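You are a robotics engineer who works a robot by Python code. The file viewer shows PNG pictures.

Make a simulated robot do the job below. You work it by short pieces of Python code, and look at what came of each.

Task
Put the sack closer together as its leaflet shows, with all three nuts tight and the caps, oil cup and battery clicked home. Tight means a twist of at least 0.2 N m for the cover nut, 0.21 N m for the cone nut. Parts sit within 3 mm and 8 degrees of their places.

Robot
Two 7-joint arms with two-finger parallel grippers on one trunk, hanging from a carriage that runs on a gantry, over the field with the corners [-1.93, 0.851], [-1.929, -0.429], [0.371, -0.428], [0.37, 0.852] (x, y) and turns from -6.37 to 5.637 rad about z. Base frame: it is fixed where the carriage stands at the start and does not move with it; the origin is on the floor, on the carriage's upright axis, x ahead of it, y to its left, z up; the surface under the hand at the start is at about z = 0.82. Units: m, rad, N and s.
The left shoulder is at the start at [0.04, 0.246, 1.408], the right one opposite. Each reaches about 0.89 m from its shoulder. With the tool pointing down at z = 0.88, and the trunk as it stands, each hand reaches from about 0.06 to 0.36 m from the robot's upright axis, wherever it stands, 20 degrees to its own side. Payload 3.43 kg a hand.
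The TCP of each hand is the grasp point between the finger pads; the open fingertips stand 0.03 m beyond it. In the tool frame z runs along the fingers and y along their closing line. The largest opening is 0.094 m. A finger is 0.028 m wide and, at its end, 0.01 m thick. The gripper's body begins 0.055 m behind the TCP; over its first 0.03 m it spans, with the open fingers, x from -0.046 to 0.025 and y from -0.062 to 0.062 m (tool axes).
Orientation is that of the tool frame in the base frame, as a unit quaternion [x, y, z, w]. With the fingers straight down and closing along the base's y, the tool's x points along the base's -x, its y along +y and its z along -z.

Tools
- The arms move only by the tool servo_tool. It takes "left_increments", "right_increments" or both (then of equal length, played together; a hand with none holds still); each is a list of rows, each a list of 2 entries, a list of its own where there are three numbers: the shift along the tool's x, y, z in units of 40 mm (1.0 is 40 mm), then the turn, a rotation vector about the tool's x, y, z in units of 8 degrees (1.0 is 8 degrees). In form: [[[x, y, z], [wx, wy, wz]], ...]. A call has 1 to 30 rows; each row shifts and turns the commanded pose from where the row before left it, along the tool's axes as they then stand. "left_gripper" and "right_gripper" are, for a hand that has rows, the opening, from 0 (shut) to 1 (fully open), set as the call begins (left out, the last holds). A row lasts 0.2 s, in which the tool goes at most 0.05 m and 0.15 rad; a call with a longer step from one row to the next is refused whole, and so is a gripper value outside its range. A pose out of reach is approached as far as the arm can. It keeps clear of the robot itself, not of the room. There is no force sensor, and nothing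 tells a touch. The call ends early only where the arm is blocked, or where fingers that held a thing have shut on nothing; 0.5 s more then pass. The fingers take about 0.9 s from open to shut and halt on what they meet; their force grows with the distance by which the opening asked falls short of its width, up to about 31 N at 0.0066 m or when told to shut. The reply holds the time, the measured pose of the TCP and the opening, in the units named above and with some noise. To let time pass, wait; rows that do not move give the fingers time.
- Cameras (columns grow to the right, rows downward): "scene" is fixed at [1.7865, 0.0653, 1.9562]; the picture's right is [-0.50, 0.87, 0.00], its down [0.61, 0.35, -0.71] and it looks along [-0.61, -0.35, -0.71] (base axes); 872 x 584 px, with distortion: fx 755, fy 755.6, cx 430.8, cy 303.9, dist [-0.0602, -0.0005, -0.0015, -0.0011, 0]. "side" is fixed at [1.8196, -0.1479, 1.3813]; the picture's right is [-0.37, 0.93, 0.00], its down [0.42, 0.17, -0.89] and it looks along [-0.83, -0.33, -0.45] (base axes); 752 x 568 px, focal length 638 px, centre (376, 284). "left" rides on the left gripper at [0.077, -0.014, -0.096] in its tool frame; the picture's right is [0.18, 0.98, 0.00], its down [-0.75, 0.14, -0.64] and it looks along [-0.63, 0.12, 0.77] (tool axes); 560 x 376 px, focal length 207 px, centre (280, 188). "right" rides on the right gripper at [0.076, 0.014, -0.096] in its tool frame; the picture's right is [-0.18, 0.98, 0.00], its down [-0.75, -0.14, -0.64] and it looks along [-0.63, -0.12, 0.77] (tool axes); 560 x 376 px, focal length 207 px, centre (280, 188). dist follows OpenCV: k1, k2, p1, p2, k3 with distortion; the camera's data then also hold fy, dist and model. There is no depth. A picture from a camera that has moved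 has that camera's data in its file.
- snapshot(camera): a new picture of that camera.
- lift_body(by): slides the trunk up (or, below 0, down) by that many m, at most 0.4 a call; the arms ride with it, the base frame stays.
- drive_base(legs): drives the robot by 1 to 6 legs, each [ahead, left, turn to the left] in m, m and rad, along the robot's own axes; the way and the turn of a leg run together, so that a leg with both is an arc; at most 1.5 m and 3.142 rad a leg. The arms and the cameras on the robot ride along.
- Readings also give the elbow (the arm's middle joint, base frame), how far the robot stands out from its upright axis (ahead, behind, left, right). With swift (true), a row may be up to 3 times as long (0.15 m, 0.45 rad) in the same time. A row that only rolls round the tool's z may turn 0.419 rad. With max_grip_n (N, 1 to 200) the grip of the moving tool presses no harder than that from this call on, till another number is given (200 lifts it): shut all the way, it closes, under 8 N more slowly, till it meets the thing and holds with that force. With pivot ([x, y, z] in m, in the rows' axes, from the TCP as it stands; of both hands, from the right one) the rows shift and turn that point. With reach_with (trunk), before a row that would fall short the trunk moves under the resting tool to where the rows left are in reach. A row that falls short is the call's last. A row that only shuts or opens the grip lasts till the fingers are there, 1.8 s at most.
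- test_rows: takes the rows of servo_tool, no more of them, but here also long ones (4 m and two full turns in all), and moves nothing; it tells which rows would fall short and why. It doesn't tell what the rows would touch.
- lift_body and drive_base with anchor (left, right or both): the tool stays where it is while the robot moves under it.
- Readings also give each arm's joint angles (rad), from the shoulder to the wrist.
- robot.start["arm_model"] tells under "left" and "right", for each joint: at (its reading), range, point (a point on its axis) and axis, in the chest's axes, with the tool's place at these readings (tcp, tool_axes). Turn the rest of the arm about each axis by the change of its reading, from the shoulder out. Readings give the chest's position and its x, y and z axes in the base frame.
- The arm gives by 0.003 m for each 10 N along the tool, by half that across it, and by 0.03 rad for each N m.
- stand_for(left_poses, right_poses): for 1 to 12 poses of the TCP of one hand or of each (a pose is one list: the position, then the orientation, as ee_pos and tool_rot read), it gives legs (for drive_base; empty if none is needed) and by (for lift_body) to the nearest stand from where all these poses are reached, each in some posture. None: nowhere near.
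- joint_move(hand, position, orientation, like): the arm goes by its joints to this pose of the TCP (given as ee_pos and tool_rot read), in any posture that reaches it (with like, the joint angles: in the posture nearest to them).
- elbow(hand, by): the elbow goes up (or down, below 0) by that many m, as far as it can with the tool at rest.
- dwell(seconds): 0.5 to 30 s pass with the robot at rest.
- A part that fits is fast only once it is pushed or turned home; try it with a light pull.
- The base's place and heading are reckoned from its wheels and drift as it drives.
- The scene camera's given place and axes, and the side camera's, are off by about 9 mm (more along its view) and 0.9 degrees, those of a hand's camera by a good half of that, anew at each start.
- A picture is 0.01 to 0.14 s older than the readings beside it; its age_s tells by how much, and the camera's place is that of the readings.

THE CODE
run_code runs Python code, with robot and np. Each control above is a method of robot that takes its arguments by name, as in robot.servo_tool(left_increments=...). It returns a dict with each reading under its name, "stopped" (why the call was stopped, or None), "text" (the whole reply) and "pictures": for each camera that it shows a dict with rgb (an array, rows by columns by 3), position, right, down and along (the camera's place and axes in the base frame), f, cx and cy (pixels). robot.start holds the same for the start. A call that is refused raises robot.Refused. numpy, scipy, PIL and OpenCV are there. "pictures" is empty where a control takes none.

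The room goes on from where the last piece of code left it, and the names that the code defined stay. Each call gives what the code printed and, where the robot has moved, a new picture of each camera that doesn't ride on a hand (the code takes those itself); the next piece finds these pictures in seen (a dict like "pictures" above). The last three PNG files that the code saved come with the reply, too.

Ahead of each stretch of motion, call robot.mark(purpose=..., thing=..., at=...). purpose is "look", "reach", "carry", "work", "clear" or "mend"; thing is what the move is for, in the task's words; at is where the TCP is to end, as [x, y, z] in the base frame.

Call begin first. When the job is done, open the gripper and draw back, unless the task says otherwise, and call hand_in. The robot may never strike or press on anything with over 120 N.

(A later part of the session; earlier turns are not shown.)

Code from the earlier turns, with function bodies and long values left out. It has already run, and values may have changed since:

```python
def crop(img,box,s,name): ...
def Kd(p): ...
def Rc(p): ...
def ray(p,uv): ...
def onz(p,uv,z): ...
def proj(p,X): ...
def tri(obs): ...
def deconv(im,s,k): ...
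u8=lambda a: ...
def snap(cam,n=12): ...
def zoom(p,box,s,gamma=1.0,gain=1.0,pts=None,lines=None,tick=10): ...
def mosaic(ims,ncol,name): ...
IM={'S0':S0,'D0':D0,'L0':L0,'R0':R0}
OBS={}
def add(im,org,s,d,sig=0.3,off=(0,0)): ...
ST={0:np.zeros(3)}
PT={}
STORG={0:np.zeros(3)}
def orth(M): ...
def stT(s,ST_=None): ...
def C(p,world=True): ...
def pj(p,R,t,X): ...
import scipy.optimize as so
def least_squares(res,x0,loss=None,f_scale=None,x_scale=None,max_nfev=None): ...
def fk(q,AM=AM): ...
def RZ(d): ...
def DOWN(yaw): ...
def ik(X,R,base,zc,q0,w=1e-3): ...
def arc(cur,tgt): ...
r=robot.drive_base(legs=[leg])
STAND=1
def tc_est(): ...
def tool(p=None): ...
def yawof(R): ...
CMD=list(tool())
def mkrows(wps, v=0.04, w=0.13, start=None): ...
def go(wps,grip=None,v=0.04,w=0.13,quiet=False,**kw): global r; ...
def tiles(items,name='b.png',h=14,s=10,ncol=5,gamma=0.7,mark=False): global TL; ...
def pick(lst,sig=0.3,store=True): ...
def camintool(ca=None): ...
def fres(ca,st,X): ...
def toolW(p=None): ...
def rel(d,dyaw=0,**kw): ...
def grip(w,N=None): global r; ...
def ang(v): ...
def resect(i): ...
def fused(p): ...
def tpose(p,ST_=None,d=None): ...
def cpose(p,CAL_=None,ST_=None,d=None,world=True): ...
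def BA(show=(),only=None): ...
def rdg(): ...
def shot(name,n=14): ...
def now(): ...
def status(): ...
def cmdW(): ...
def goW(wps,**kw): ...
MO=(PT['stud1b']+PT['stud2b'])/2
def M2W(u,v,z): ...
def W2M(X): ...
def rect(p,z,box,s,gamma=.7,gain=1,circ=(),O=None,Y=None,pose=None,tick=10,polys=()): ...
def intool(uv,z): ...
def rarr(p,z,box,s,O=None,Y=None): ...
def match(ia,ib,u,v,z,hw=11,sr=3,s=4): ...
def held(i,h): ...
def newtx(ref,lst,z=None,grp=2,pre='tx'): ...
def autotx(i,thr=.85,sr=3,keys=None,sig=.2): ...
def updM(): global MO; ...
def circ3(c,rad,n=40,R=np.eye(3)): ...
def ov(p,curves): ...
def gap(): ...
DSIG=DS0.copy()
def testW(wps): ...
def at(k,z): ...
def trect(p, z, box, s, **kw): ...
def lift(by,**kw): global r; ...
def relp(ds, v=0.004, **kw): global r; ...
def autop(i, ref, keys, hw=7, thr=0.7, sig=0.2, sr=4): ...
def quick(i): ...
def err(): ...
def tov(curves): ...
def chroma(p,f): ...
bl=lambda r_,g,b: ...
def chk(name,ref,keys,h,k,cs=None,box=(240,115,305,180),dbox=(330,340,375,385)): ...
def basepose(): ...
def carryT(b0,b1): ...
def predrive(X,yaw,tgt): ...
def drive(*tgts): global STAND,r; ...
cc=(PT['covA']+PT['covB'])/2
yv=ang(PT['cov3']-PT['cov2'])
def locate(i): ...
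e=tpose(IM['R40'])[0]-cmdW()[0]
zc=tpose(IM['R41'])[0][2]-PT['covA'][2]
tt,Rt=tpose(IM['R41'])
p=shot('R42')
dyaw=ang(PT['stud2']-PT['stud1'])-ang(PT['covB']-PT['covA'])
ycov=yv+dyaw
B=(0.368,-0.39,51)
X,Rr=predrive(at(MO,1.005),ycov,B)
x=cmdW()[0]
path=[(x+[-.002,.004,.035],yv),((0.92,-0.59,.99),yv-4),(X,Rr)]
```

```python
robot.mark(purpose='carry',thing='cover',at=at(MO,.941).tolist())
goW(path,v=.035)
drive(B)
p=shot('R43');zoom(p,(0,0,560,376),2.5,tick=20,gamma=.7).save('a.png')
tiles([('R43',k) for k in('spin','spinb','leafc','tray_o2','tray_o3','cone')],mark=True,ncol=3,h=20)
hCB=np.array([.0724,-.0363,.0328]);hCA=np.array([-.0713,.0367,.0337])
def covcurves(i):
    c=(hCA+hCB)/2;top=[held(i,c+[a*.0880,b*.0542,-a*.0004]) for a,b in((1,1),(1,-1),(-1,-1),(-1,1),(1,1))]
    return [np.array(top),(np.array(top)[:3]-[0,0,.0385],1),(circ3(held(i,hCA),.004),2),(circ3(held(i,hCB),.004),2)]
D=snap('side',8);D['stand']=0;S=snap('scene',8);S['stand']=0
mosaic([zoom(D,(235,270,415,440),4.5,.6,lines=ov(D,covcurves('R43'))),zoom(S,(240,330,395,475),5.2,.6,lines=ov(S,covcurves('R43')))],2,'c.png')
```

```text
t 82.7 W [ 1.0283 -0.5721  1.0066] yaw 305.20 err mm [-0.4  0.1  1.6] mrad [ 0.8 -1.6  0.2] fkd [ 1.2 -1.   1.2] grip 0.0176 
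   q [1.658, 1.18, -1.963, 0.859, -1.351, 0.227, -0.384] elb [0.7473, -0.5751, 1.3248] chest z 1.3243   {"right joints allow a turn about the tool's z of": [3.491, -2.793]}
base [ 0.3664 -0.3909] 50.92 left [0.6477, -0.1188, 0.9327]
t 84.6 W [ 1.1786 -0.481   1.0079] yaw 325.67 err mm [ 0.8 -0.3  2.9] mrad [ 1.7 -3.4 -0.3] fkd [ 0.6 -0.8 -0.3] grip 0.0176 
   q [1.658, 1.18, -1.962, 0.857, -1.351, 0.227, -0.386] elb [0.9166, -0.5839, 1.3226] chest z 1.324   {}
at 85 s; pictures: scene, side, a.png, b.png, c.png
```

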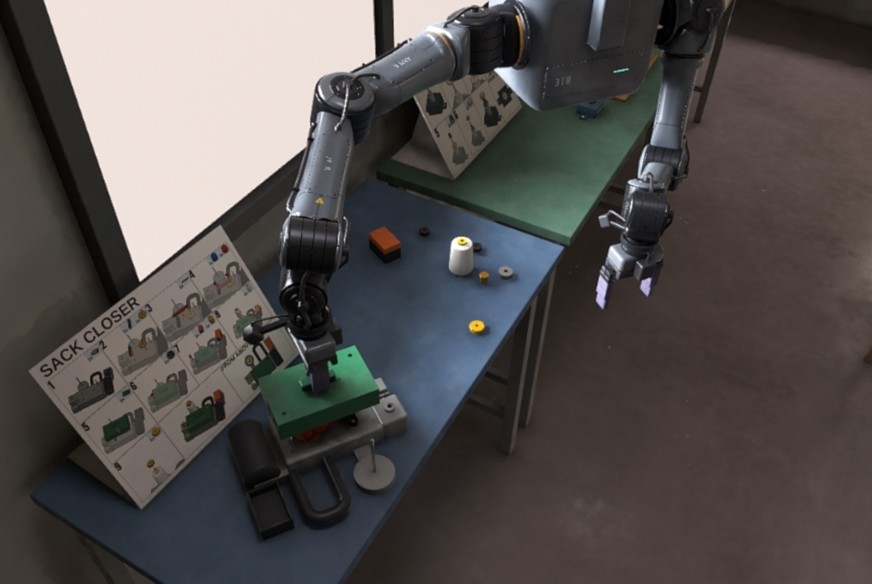

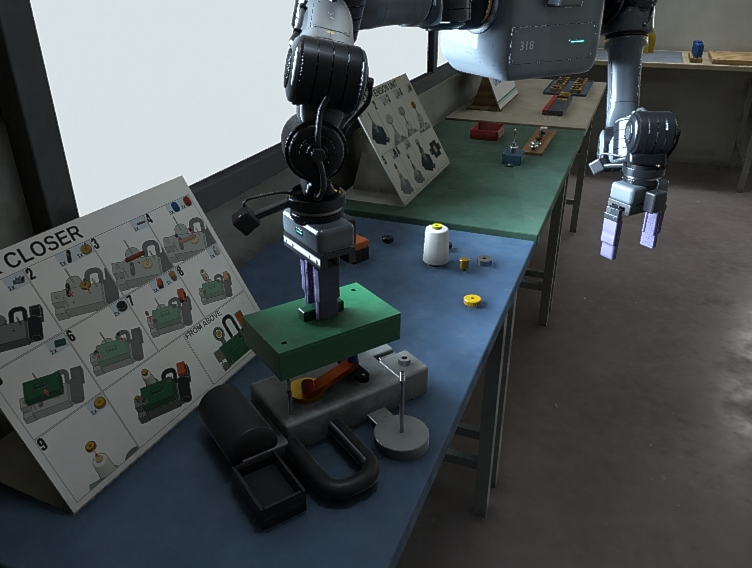

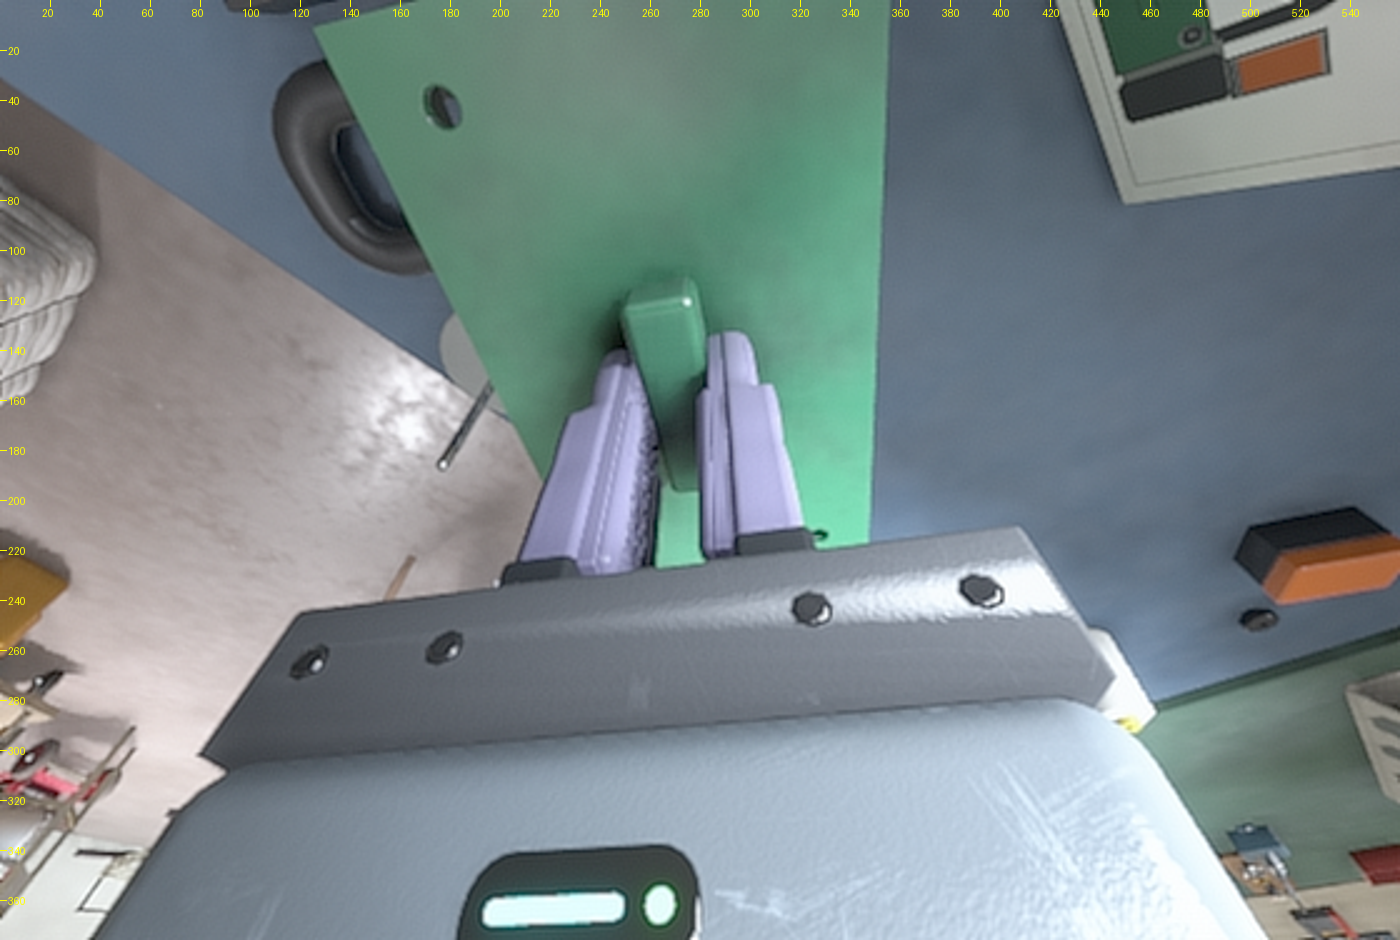

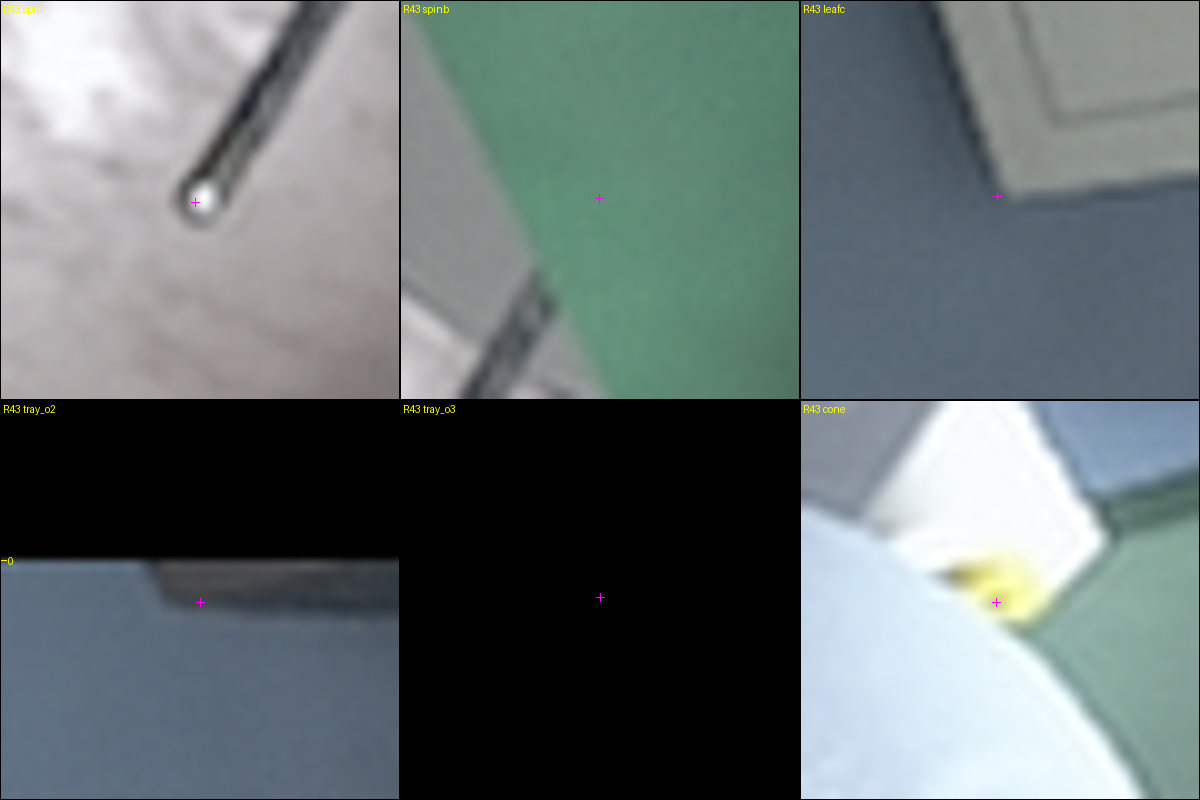

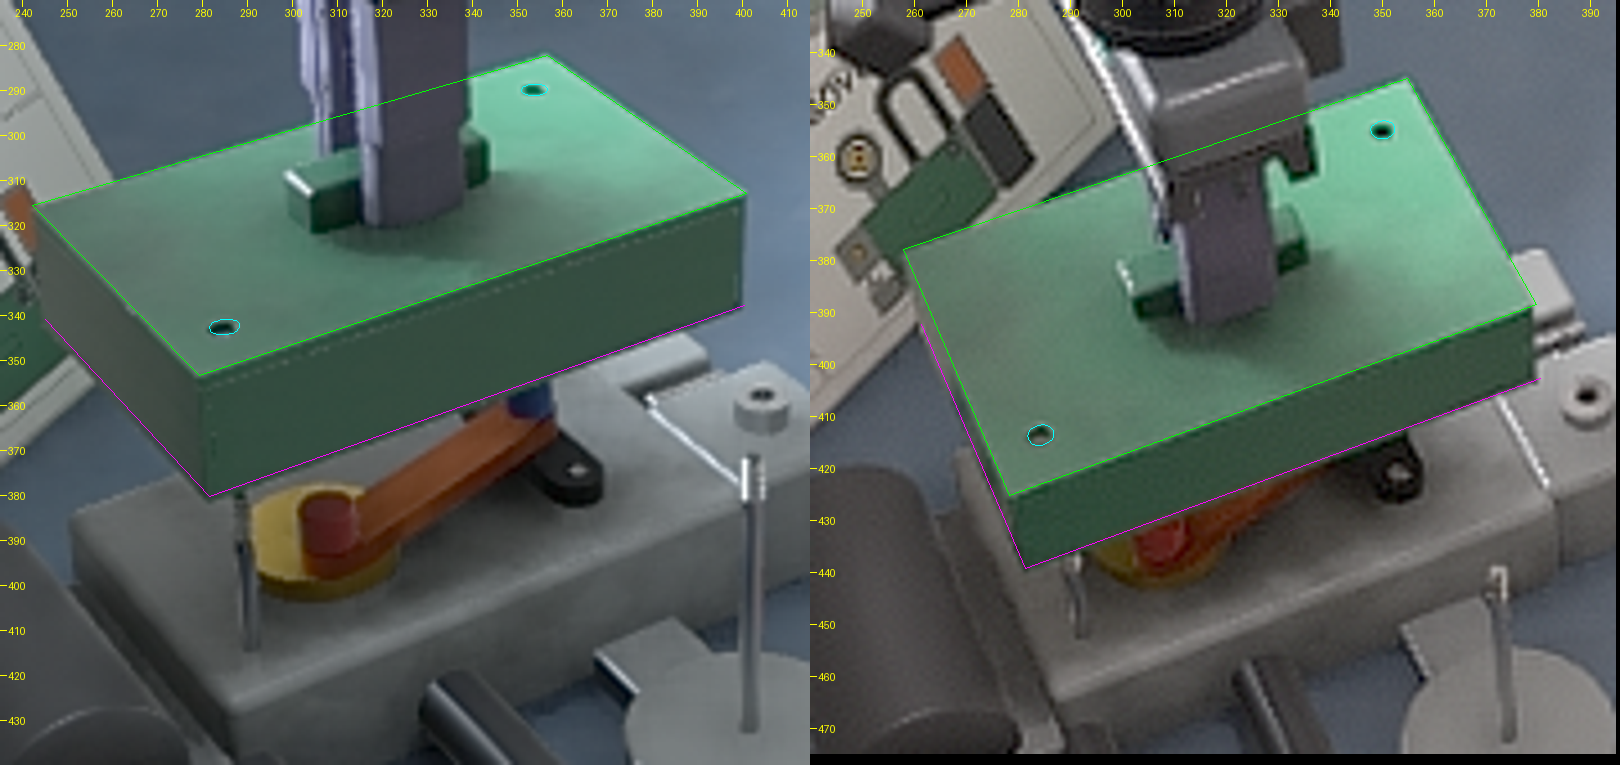

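```python
pick([(200,203,.5),(1006,199,.4)]);locate('R43')
d=((PT['stud1']-held('R43',hCA))+(PT['stud2']-held('R43',hCB)))/2;print(d)
rel([d[0],d[1],d[2]+.0085],v=.025)
p=shot('R44');zoom(p,(0,0,560,376),2.5,tick=20,gamma=.7).save('a.png')
def fixed(tag,n=10):
    for c,k in(('scene','S'),('side','D')):
        q=snap(c,n);q['stand']=0;IM[k+tag]=q
def pw(i,X): return pj(IM[i],*cpose(IM[i]),X)[0]
fixed('x')
tiles([(i,k,pw(i,held('R44',h))) for i in('Sx','Dx') for k,h in(('A',hCA),('B',hCB))]+[('R44','spin'),('R44','leafc'),('R44','B',pw('R44',held('R44',hCB)))],mark=True,ncol=4,h=11,s=16)
```

```text
R43 n 2 rms 0.09 d [ 0.  -0.  -0.2  0.1 -0.1  0.1] stand [-2.4  0.4  1.8]
[-0.0002  0.0009 -0.0539]
t 85.6 W [ 1.1791 -0.4792  0.9607] yaw 325.77 err mm [1. 0. 1.] mrad [ 3.  -3.6  0.5] fkd [ 0.  -2.   1.3] grip 0.0176 
   q [1.531, 1.147, -1.955, 0.817, -1.243, 0.271, -0.363] elb [0.9178, -0.5729, 1.3057] chest z 1.324   {"right joints allow a turn about the tool's z of": [3.491, -2.793]}
at 86 s; pictures: scene, side, a.png, b.png
```

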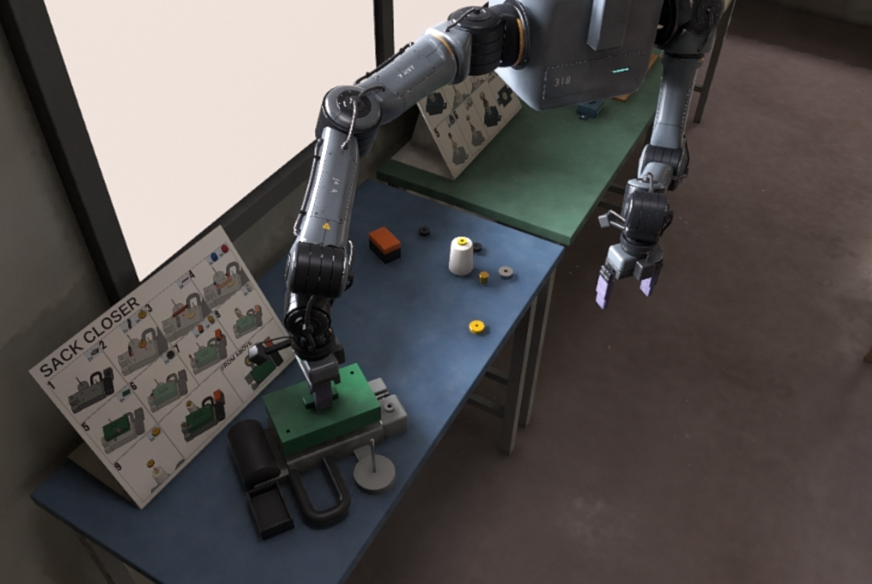

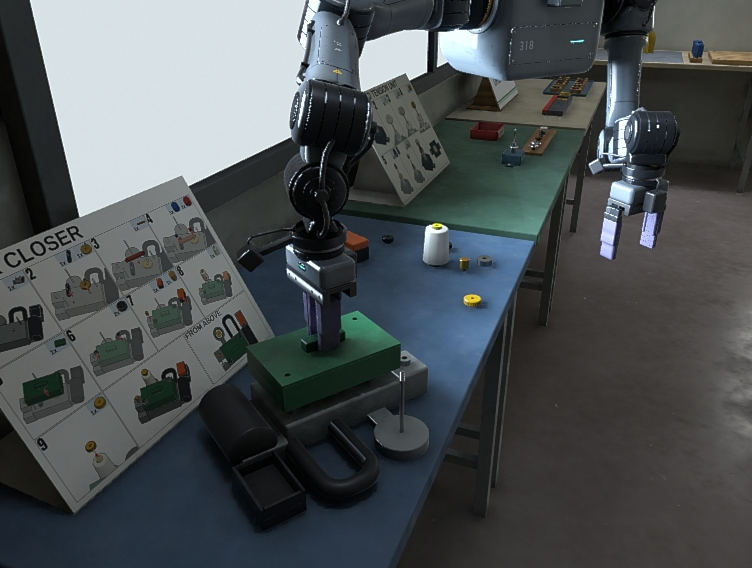

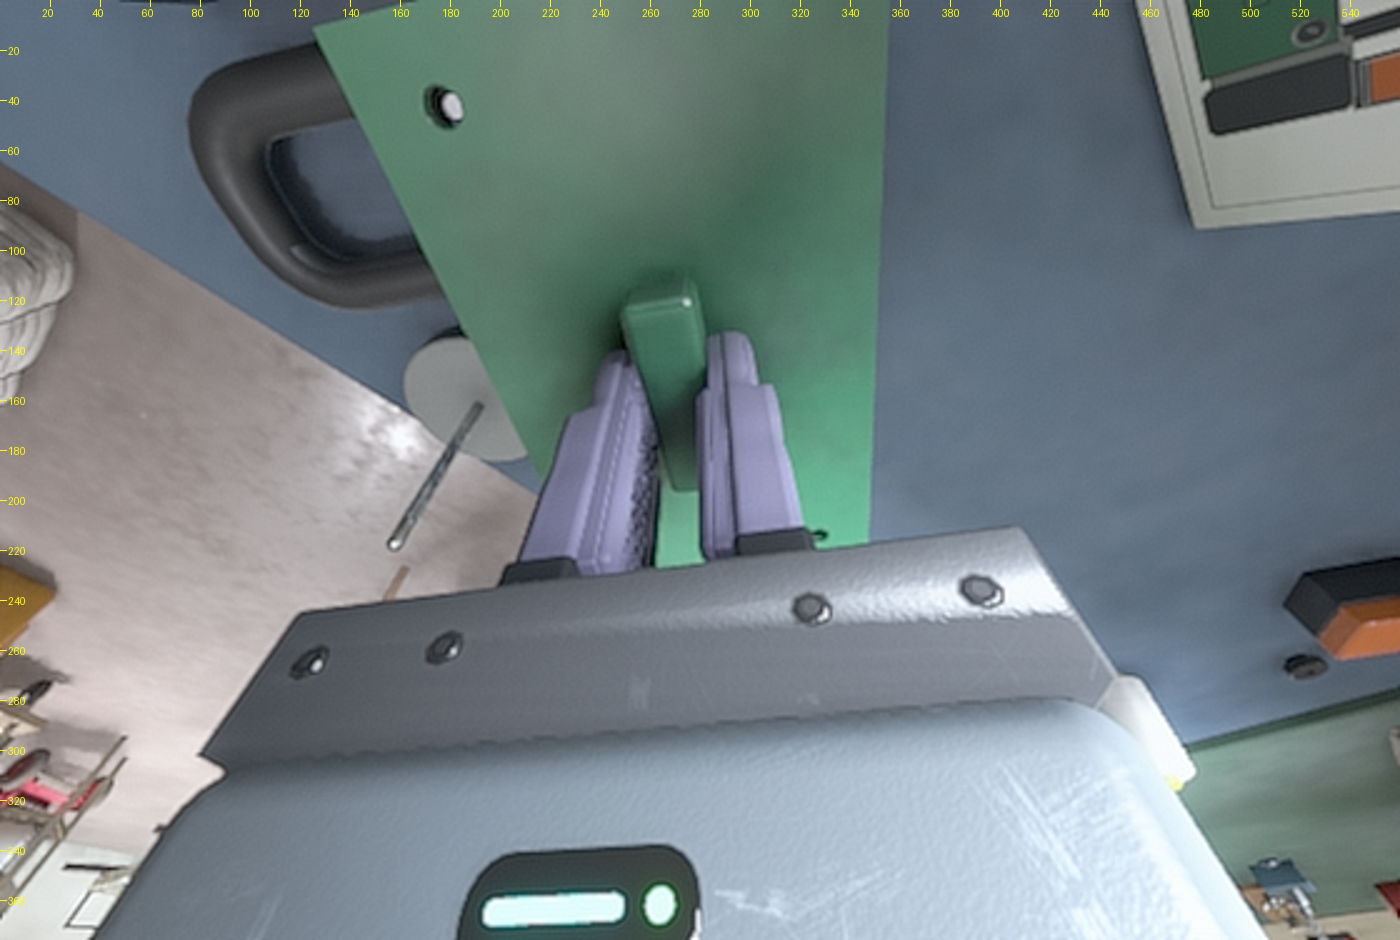

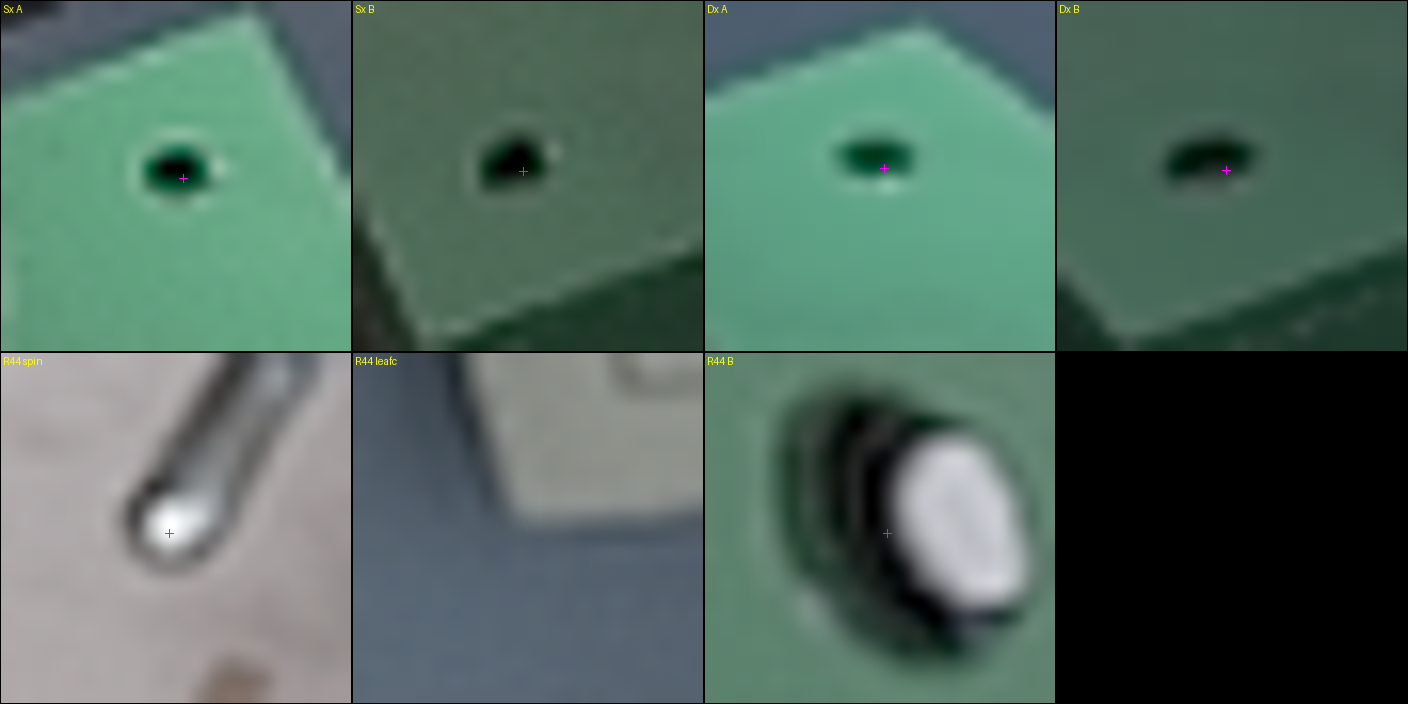

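```python
o=pick([(176,171),(514,168),(876,161),(1212,166),(171,540),(515,529),(964,523),(903,524)][:7],store=False)
oh=pick([(903,524)],store=False)
OBS[('R44','spin')]=(o[('R44','spin')],.5);OBS[('R44','leafc')]=(o[('R44','leafc')],.4);OBS[('R44','stud2')]=(o[('R44','B')],.4)
hCB=intool(oh[('R44','B')],.0328);print(hCB)
locate('R44')
for k,h,st in(('A',hCA,'stud1'),('B',hCB,'stud2')):
    X,res=tri([(C(IM[i]),o[(i,k)]) for i in('Sx','Dx')]);Z=held('R44',h)
    print(k,'tri',(PT[st]-X)*1e3,'scene',(PT[st]-onz(C(IM['Sx']),o[('Sx',k)],Z[2]))*1e3,'side',(PT[st]-onz(C(IM['Dx']),o[('Dx',k)],Z[2]))*1e3,'hand',(PT[st]-Z)*1e3)
    print([ (pw(i,PT[st])-OBS[(i,st)][0]).round(2) for i in('S0','D0')])
```

```text
[ 0.0726 -0.0357  0.0328]
R44 n 3 rms 0.16 d [ 0.   0.   0.1  0.5 -0.1 -0.5] stand [-2.2  1.2 -0.6]
A tri [-0.1792  1.2292 -6.5424] scene [ 0.093   1.5004 -6.1434] side [ 0.4315  1.4453 -6.1434] hand [-0.4388  1.1145 -6.1434]
[array([ 0.03, -0.15]), array([0.13, 0.08])]
B tri [-0.245   0.0914 -7.8303] scene [-0.1263  0.1472 -7.6119] side [ 0.0343  0.3234 -7.6119] hand [ 0.2746  1.0687 -7.6119]
[array([-0.63,  0.19]), array([-0.14,  0.34])]
at 86 s; pictures: none, as the robot has not moved
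```

```python
relp([(0,.0009,-.001,-.25),(0,0,-.007)],v=.005)
p=shot('R45');fixed('x',6)
mosaic([zoom(p,(155,20,200,65),14,.7),zoom(IM['Dx'],(265,305,375,400),6.6,.7)],2,'a.png')
```

```text
t 86.7 W [ 1.1785 -0.4797  0.9542] yaw 325.63 err mm [ 0.4 -0.2  2.6] mrad [ 1.6 -2.7  4.9] fkd [ 1.2 -1.   0.7] grip 0.0176 
   q [1.511, 1.14, -1.951, 0.81, -1.225, 0.276, -0.358] elb [0.9161, -0.5716, 1.3015] chest z 1.324   {"right joints allow a turn about the tool's z of": [3.491, -2.793]}
at 87 s; pictures: scene, side, a.png
```

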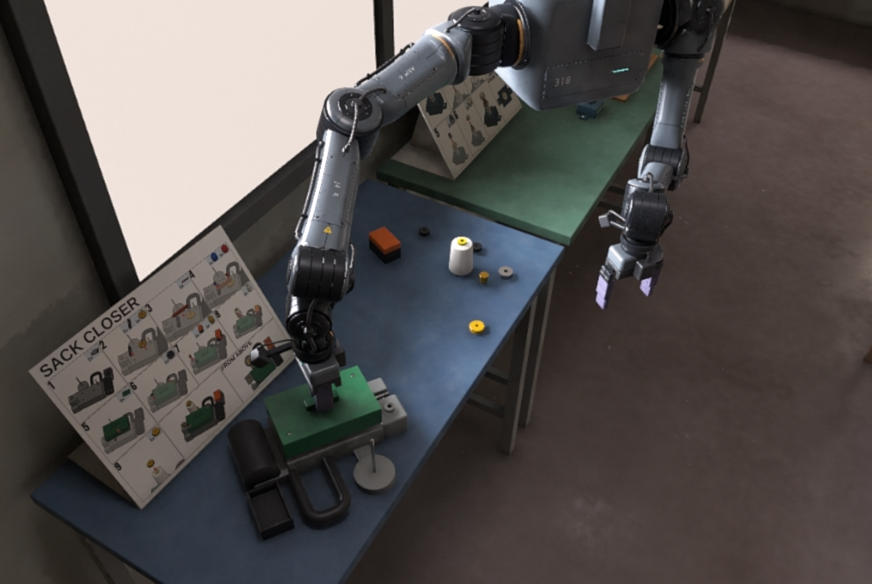

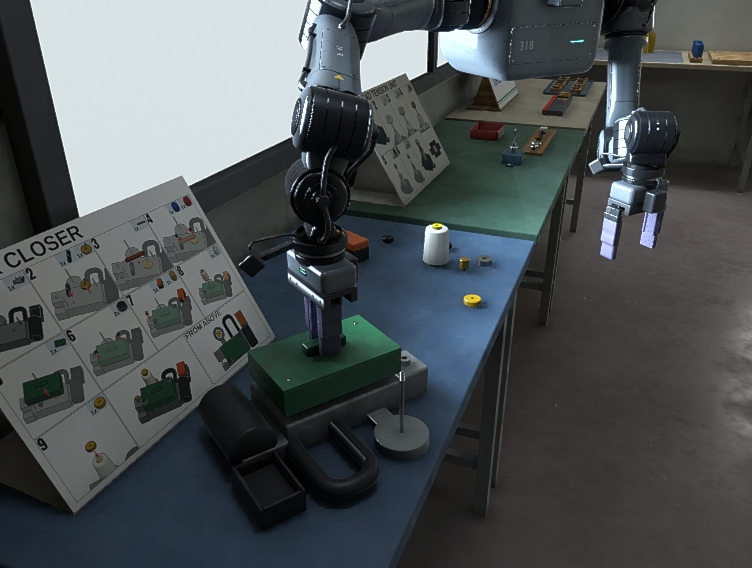

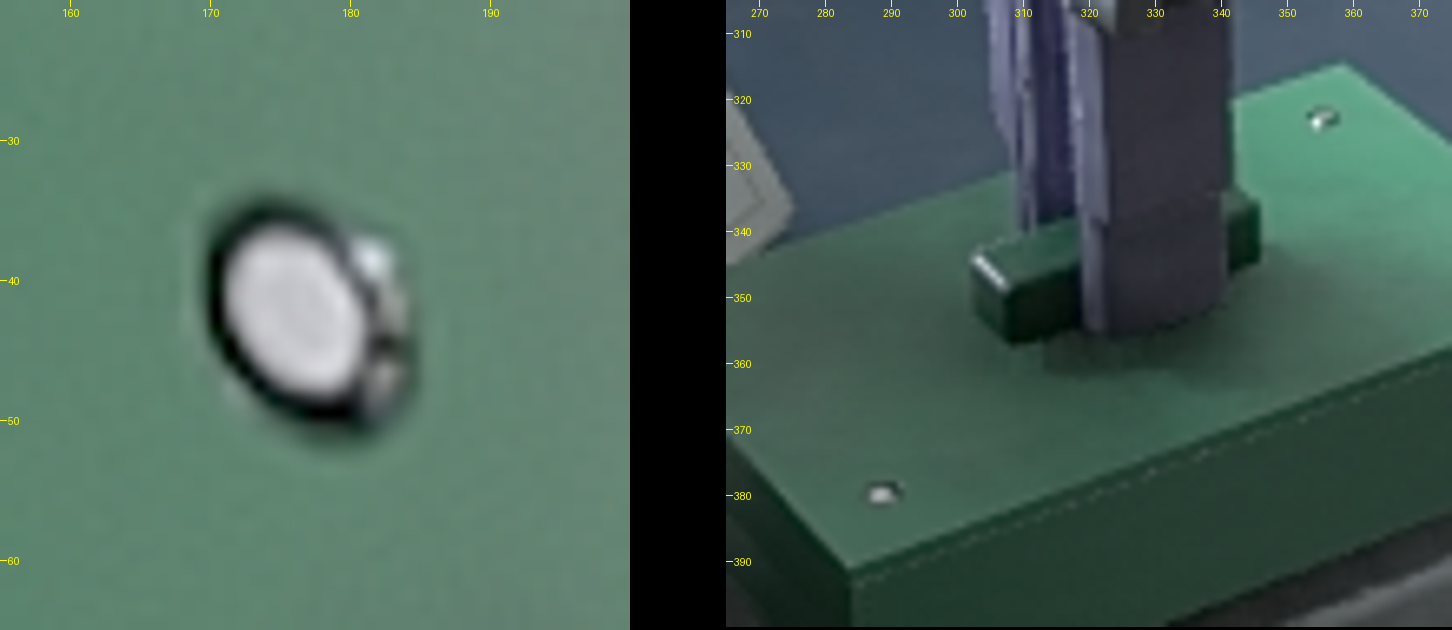

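```python
relp([(0,0,-.015)],v=.006)
p=shot('R46');fixed('x',6)
zoom(p,(0,0,560,376),2.5,tick=20,gamma=.7).save('a.png')
zoom(IM['Dx'],(235,310,435,450),6,.6).save('c.png')
tiles([('R46',k) for k in('spin','spinb','leafc','stud2','stud1','nut1')],mark=True,ncol=3,h=16)
```

```text
t 87.8 W [ 1.1797 -0.4792  0.9418] yaw 325.55 err mm [1.6 0.3 5.1] mrad [ 3.3 -0.4  3.5] fkd [ 0.5  0.2 -0.1] grip 0.0176 
   q [1.473, 1.122, -1.95, 0.785, -1.197, 0.295, -0.354] elb [0.9191, -0.5668, 1.2939] chest z 1.3237   {"right joints allow a turn about the tool's z of": [3.665, -2.793]}
at 88 s; pictures: scene, side, a.png, c.png, b.png
```

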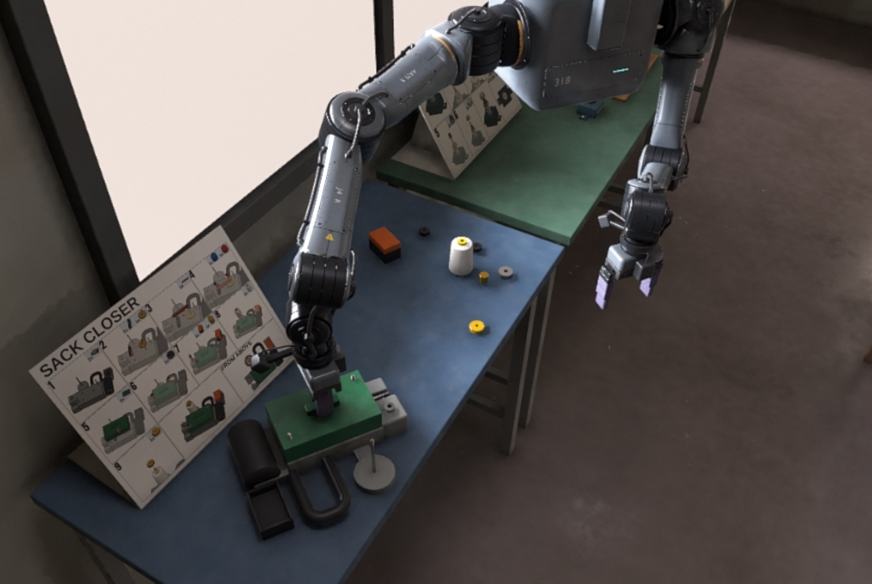

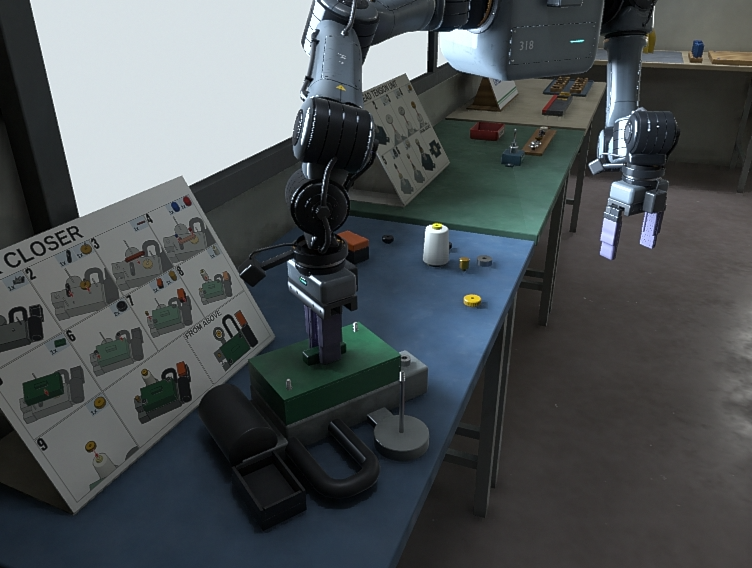

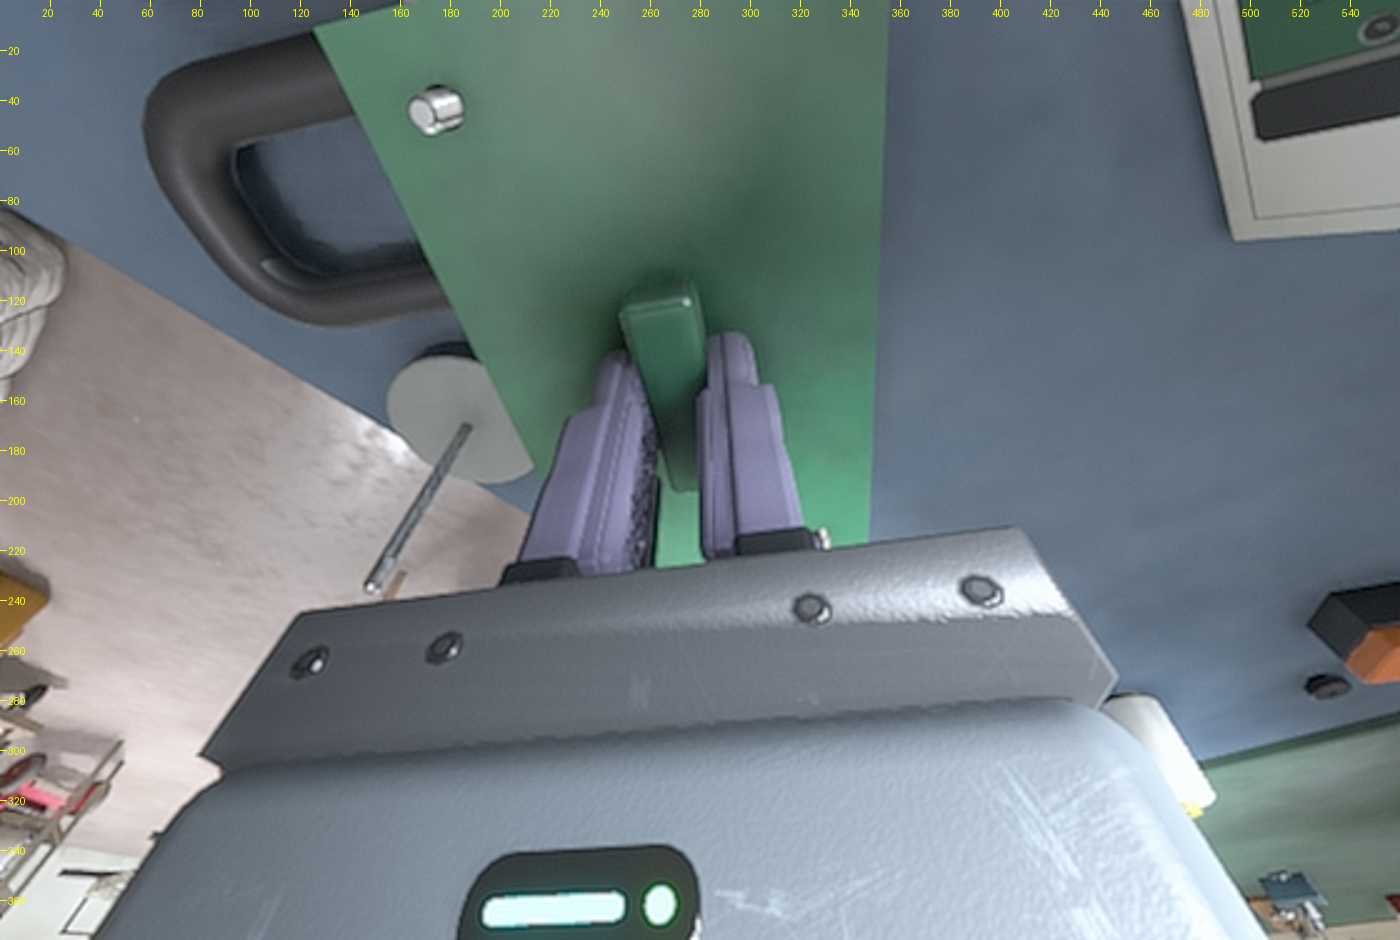

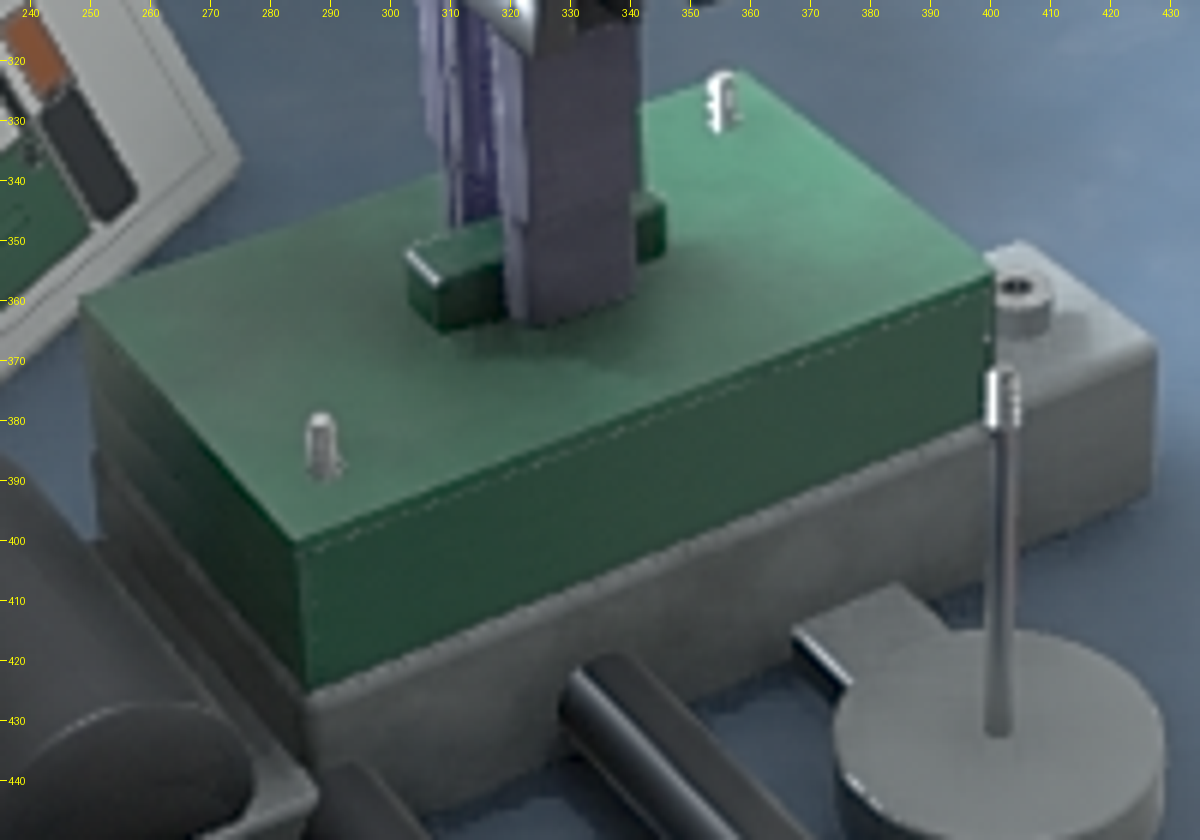

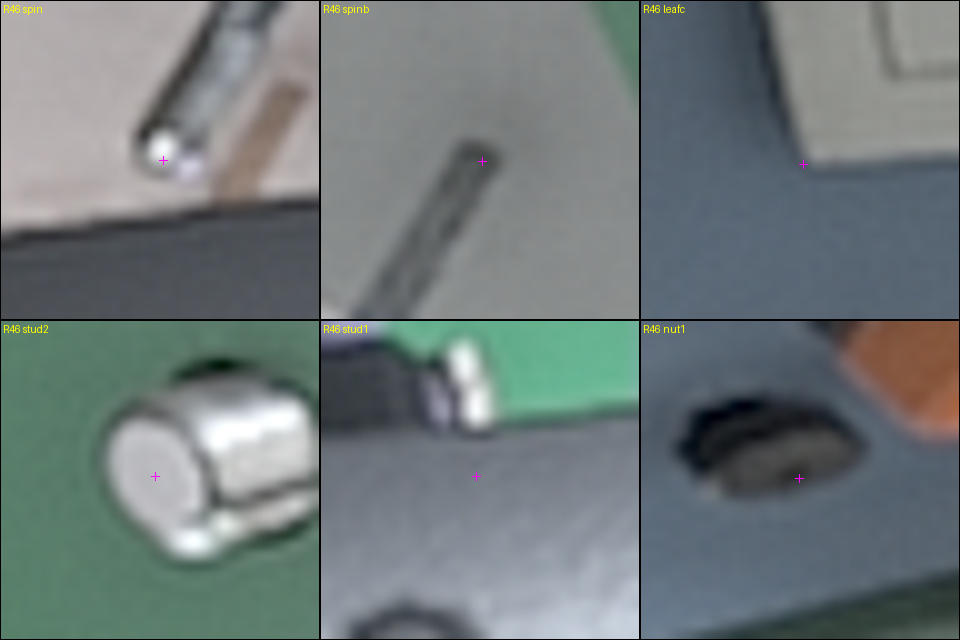

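```python
pick([(170,162,.5),(478,156,.4),(807,164,.4),(160,477,.25)])
robot.mark(purpose='clear',thing='cover',at=(CMD[0]+[0,0,.04]).tolist())
relp([(0,0,.003)],grip=0.044,v=.01)
p=shot('R47');autop('R47','R46',['spin','spinb','stud2'])
robot.mark(purpose='reach',thing='cover nut',at=at('nut2',.857).tolist())
B1=(0.366,-0.391,51);B=(-0.16,-0.40,51);X,Rr=predrive(at('nut2',.975),385,B);print(X)
x=cmdW()[0]
goW([(at(x,.975),ycov+5),(X,Rr)],w=.145)
drive(B)
fixed('2')
goW([(at('nut2',.89),385)])
p=shot('R48');zoom(p,(0,0,560,376),2.5,tick=20,gamma=.7).save('a.png')
tiles([('R48',k) for k in('nut2','nut1','grey','tabc','gtab')],mark=True,ncol=3,h=22,gamma=.55)
mosaic([zoom(IM['D2'],(372,225,404,253),22,.5),zoom(IM['S2'],(408,217,440,245),22,.5)],2,'c.png')
```

```text
t 88.6 W [ 1.1798 -0.4793  0.9418] yaw 325.59 err mm [1.6 0.2 2.2] mrad [ 3.3 -0.3  4.2] fkd [ 0.6 -0.3  0.3] grip 0.0435 
   q [1.475, 1.121, -1.951, 0.78, -1.199, 0.297, -0.358] elb [0.9175, -0.5665, 1.2936] chest z 1.3234   {"right joints allow a turn about the tool's z of": [3.665, -2.793]}
R47 [('spin', [-0.17, -0.06], 0.94), ('spinb', [-0.07, -0.08], 1.0), ('stud2', [0.15, 0.01], 0.98)]
[ 1.1026 -0.4736  0.975 ]
t 90.9 W [ 1.1034 -0.4738  0.9774] yaw 24.75 err mm [ 0.8 -0.2  2.4] mrad [ 2.7 -2.9 -3.3] fkd [ 0.6  0.3 -0.4] grip 0.0435 
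   q [1.667, 1.395, -1.955, 1.356, -1.288, 0.075, -1.145] elb [0.8935, -0.653, 1.3184] chest z 1.3235   {"right joints allow a turn about the tool's z of": [4.189, -1.92]}
base [-0.1587 -0.3971] 50.94 left [0.1226, -0.1242, 0.9318]
t 94.0 W [ 0.5772 -0.4795  0.9772] yaw 24.78 err mm [0.1 0.9 2.2] mrad [ 3.7 -5.2 -2.8] fkd [ 2.4 -0.7  0.2] grip 0.0435 
   q [1.667, 1.395, -1.955, 1.356, -1.286, 0.075, -1.145] elb [0.3691, -0.6599, 1.3191] chest z 1.3232   {}
t 95.4 W [ 0.5748 -0.482   0.8922] yaw 24.86 err mm [-1.1  0.8  2.2] mrad [ 2.1 -4.6 -2.5] fkd [1.6 1.7 1. ] grip 0.0435 
   q [1.454, 1.309, -1.998, 1.262, -1.04, 0.127, -1.122] elb [0.3742, -0.6313, 1.2982] chest z 1.3235   {"right joints allow a turn about the tool's z of": [4.189, -1.92]}
at 95 s; pictures: scene, side, a.png, b.png, c.png
```

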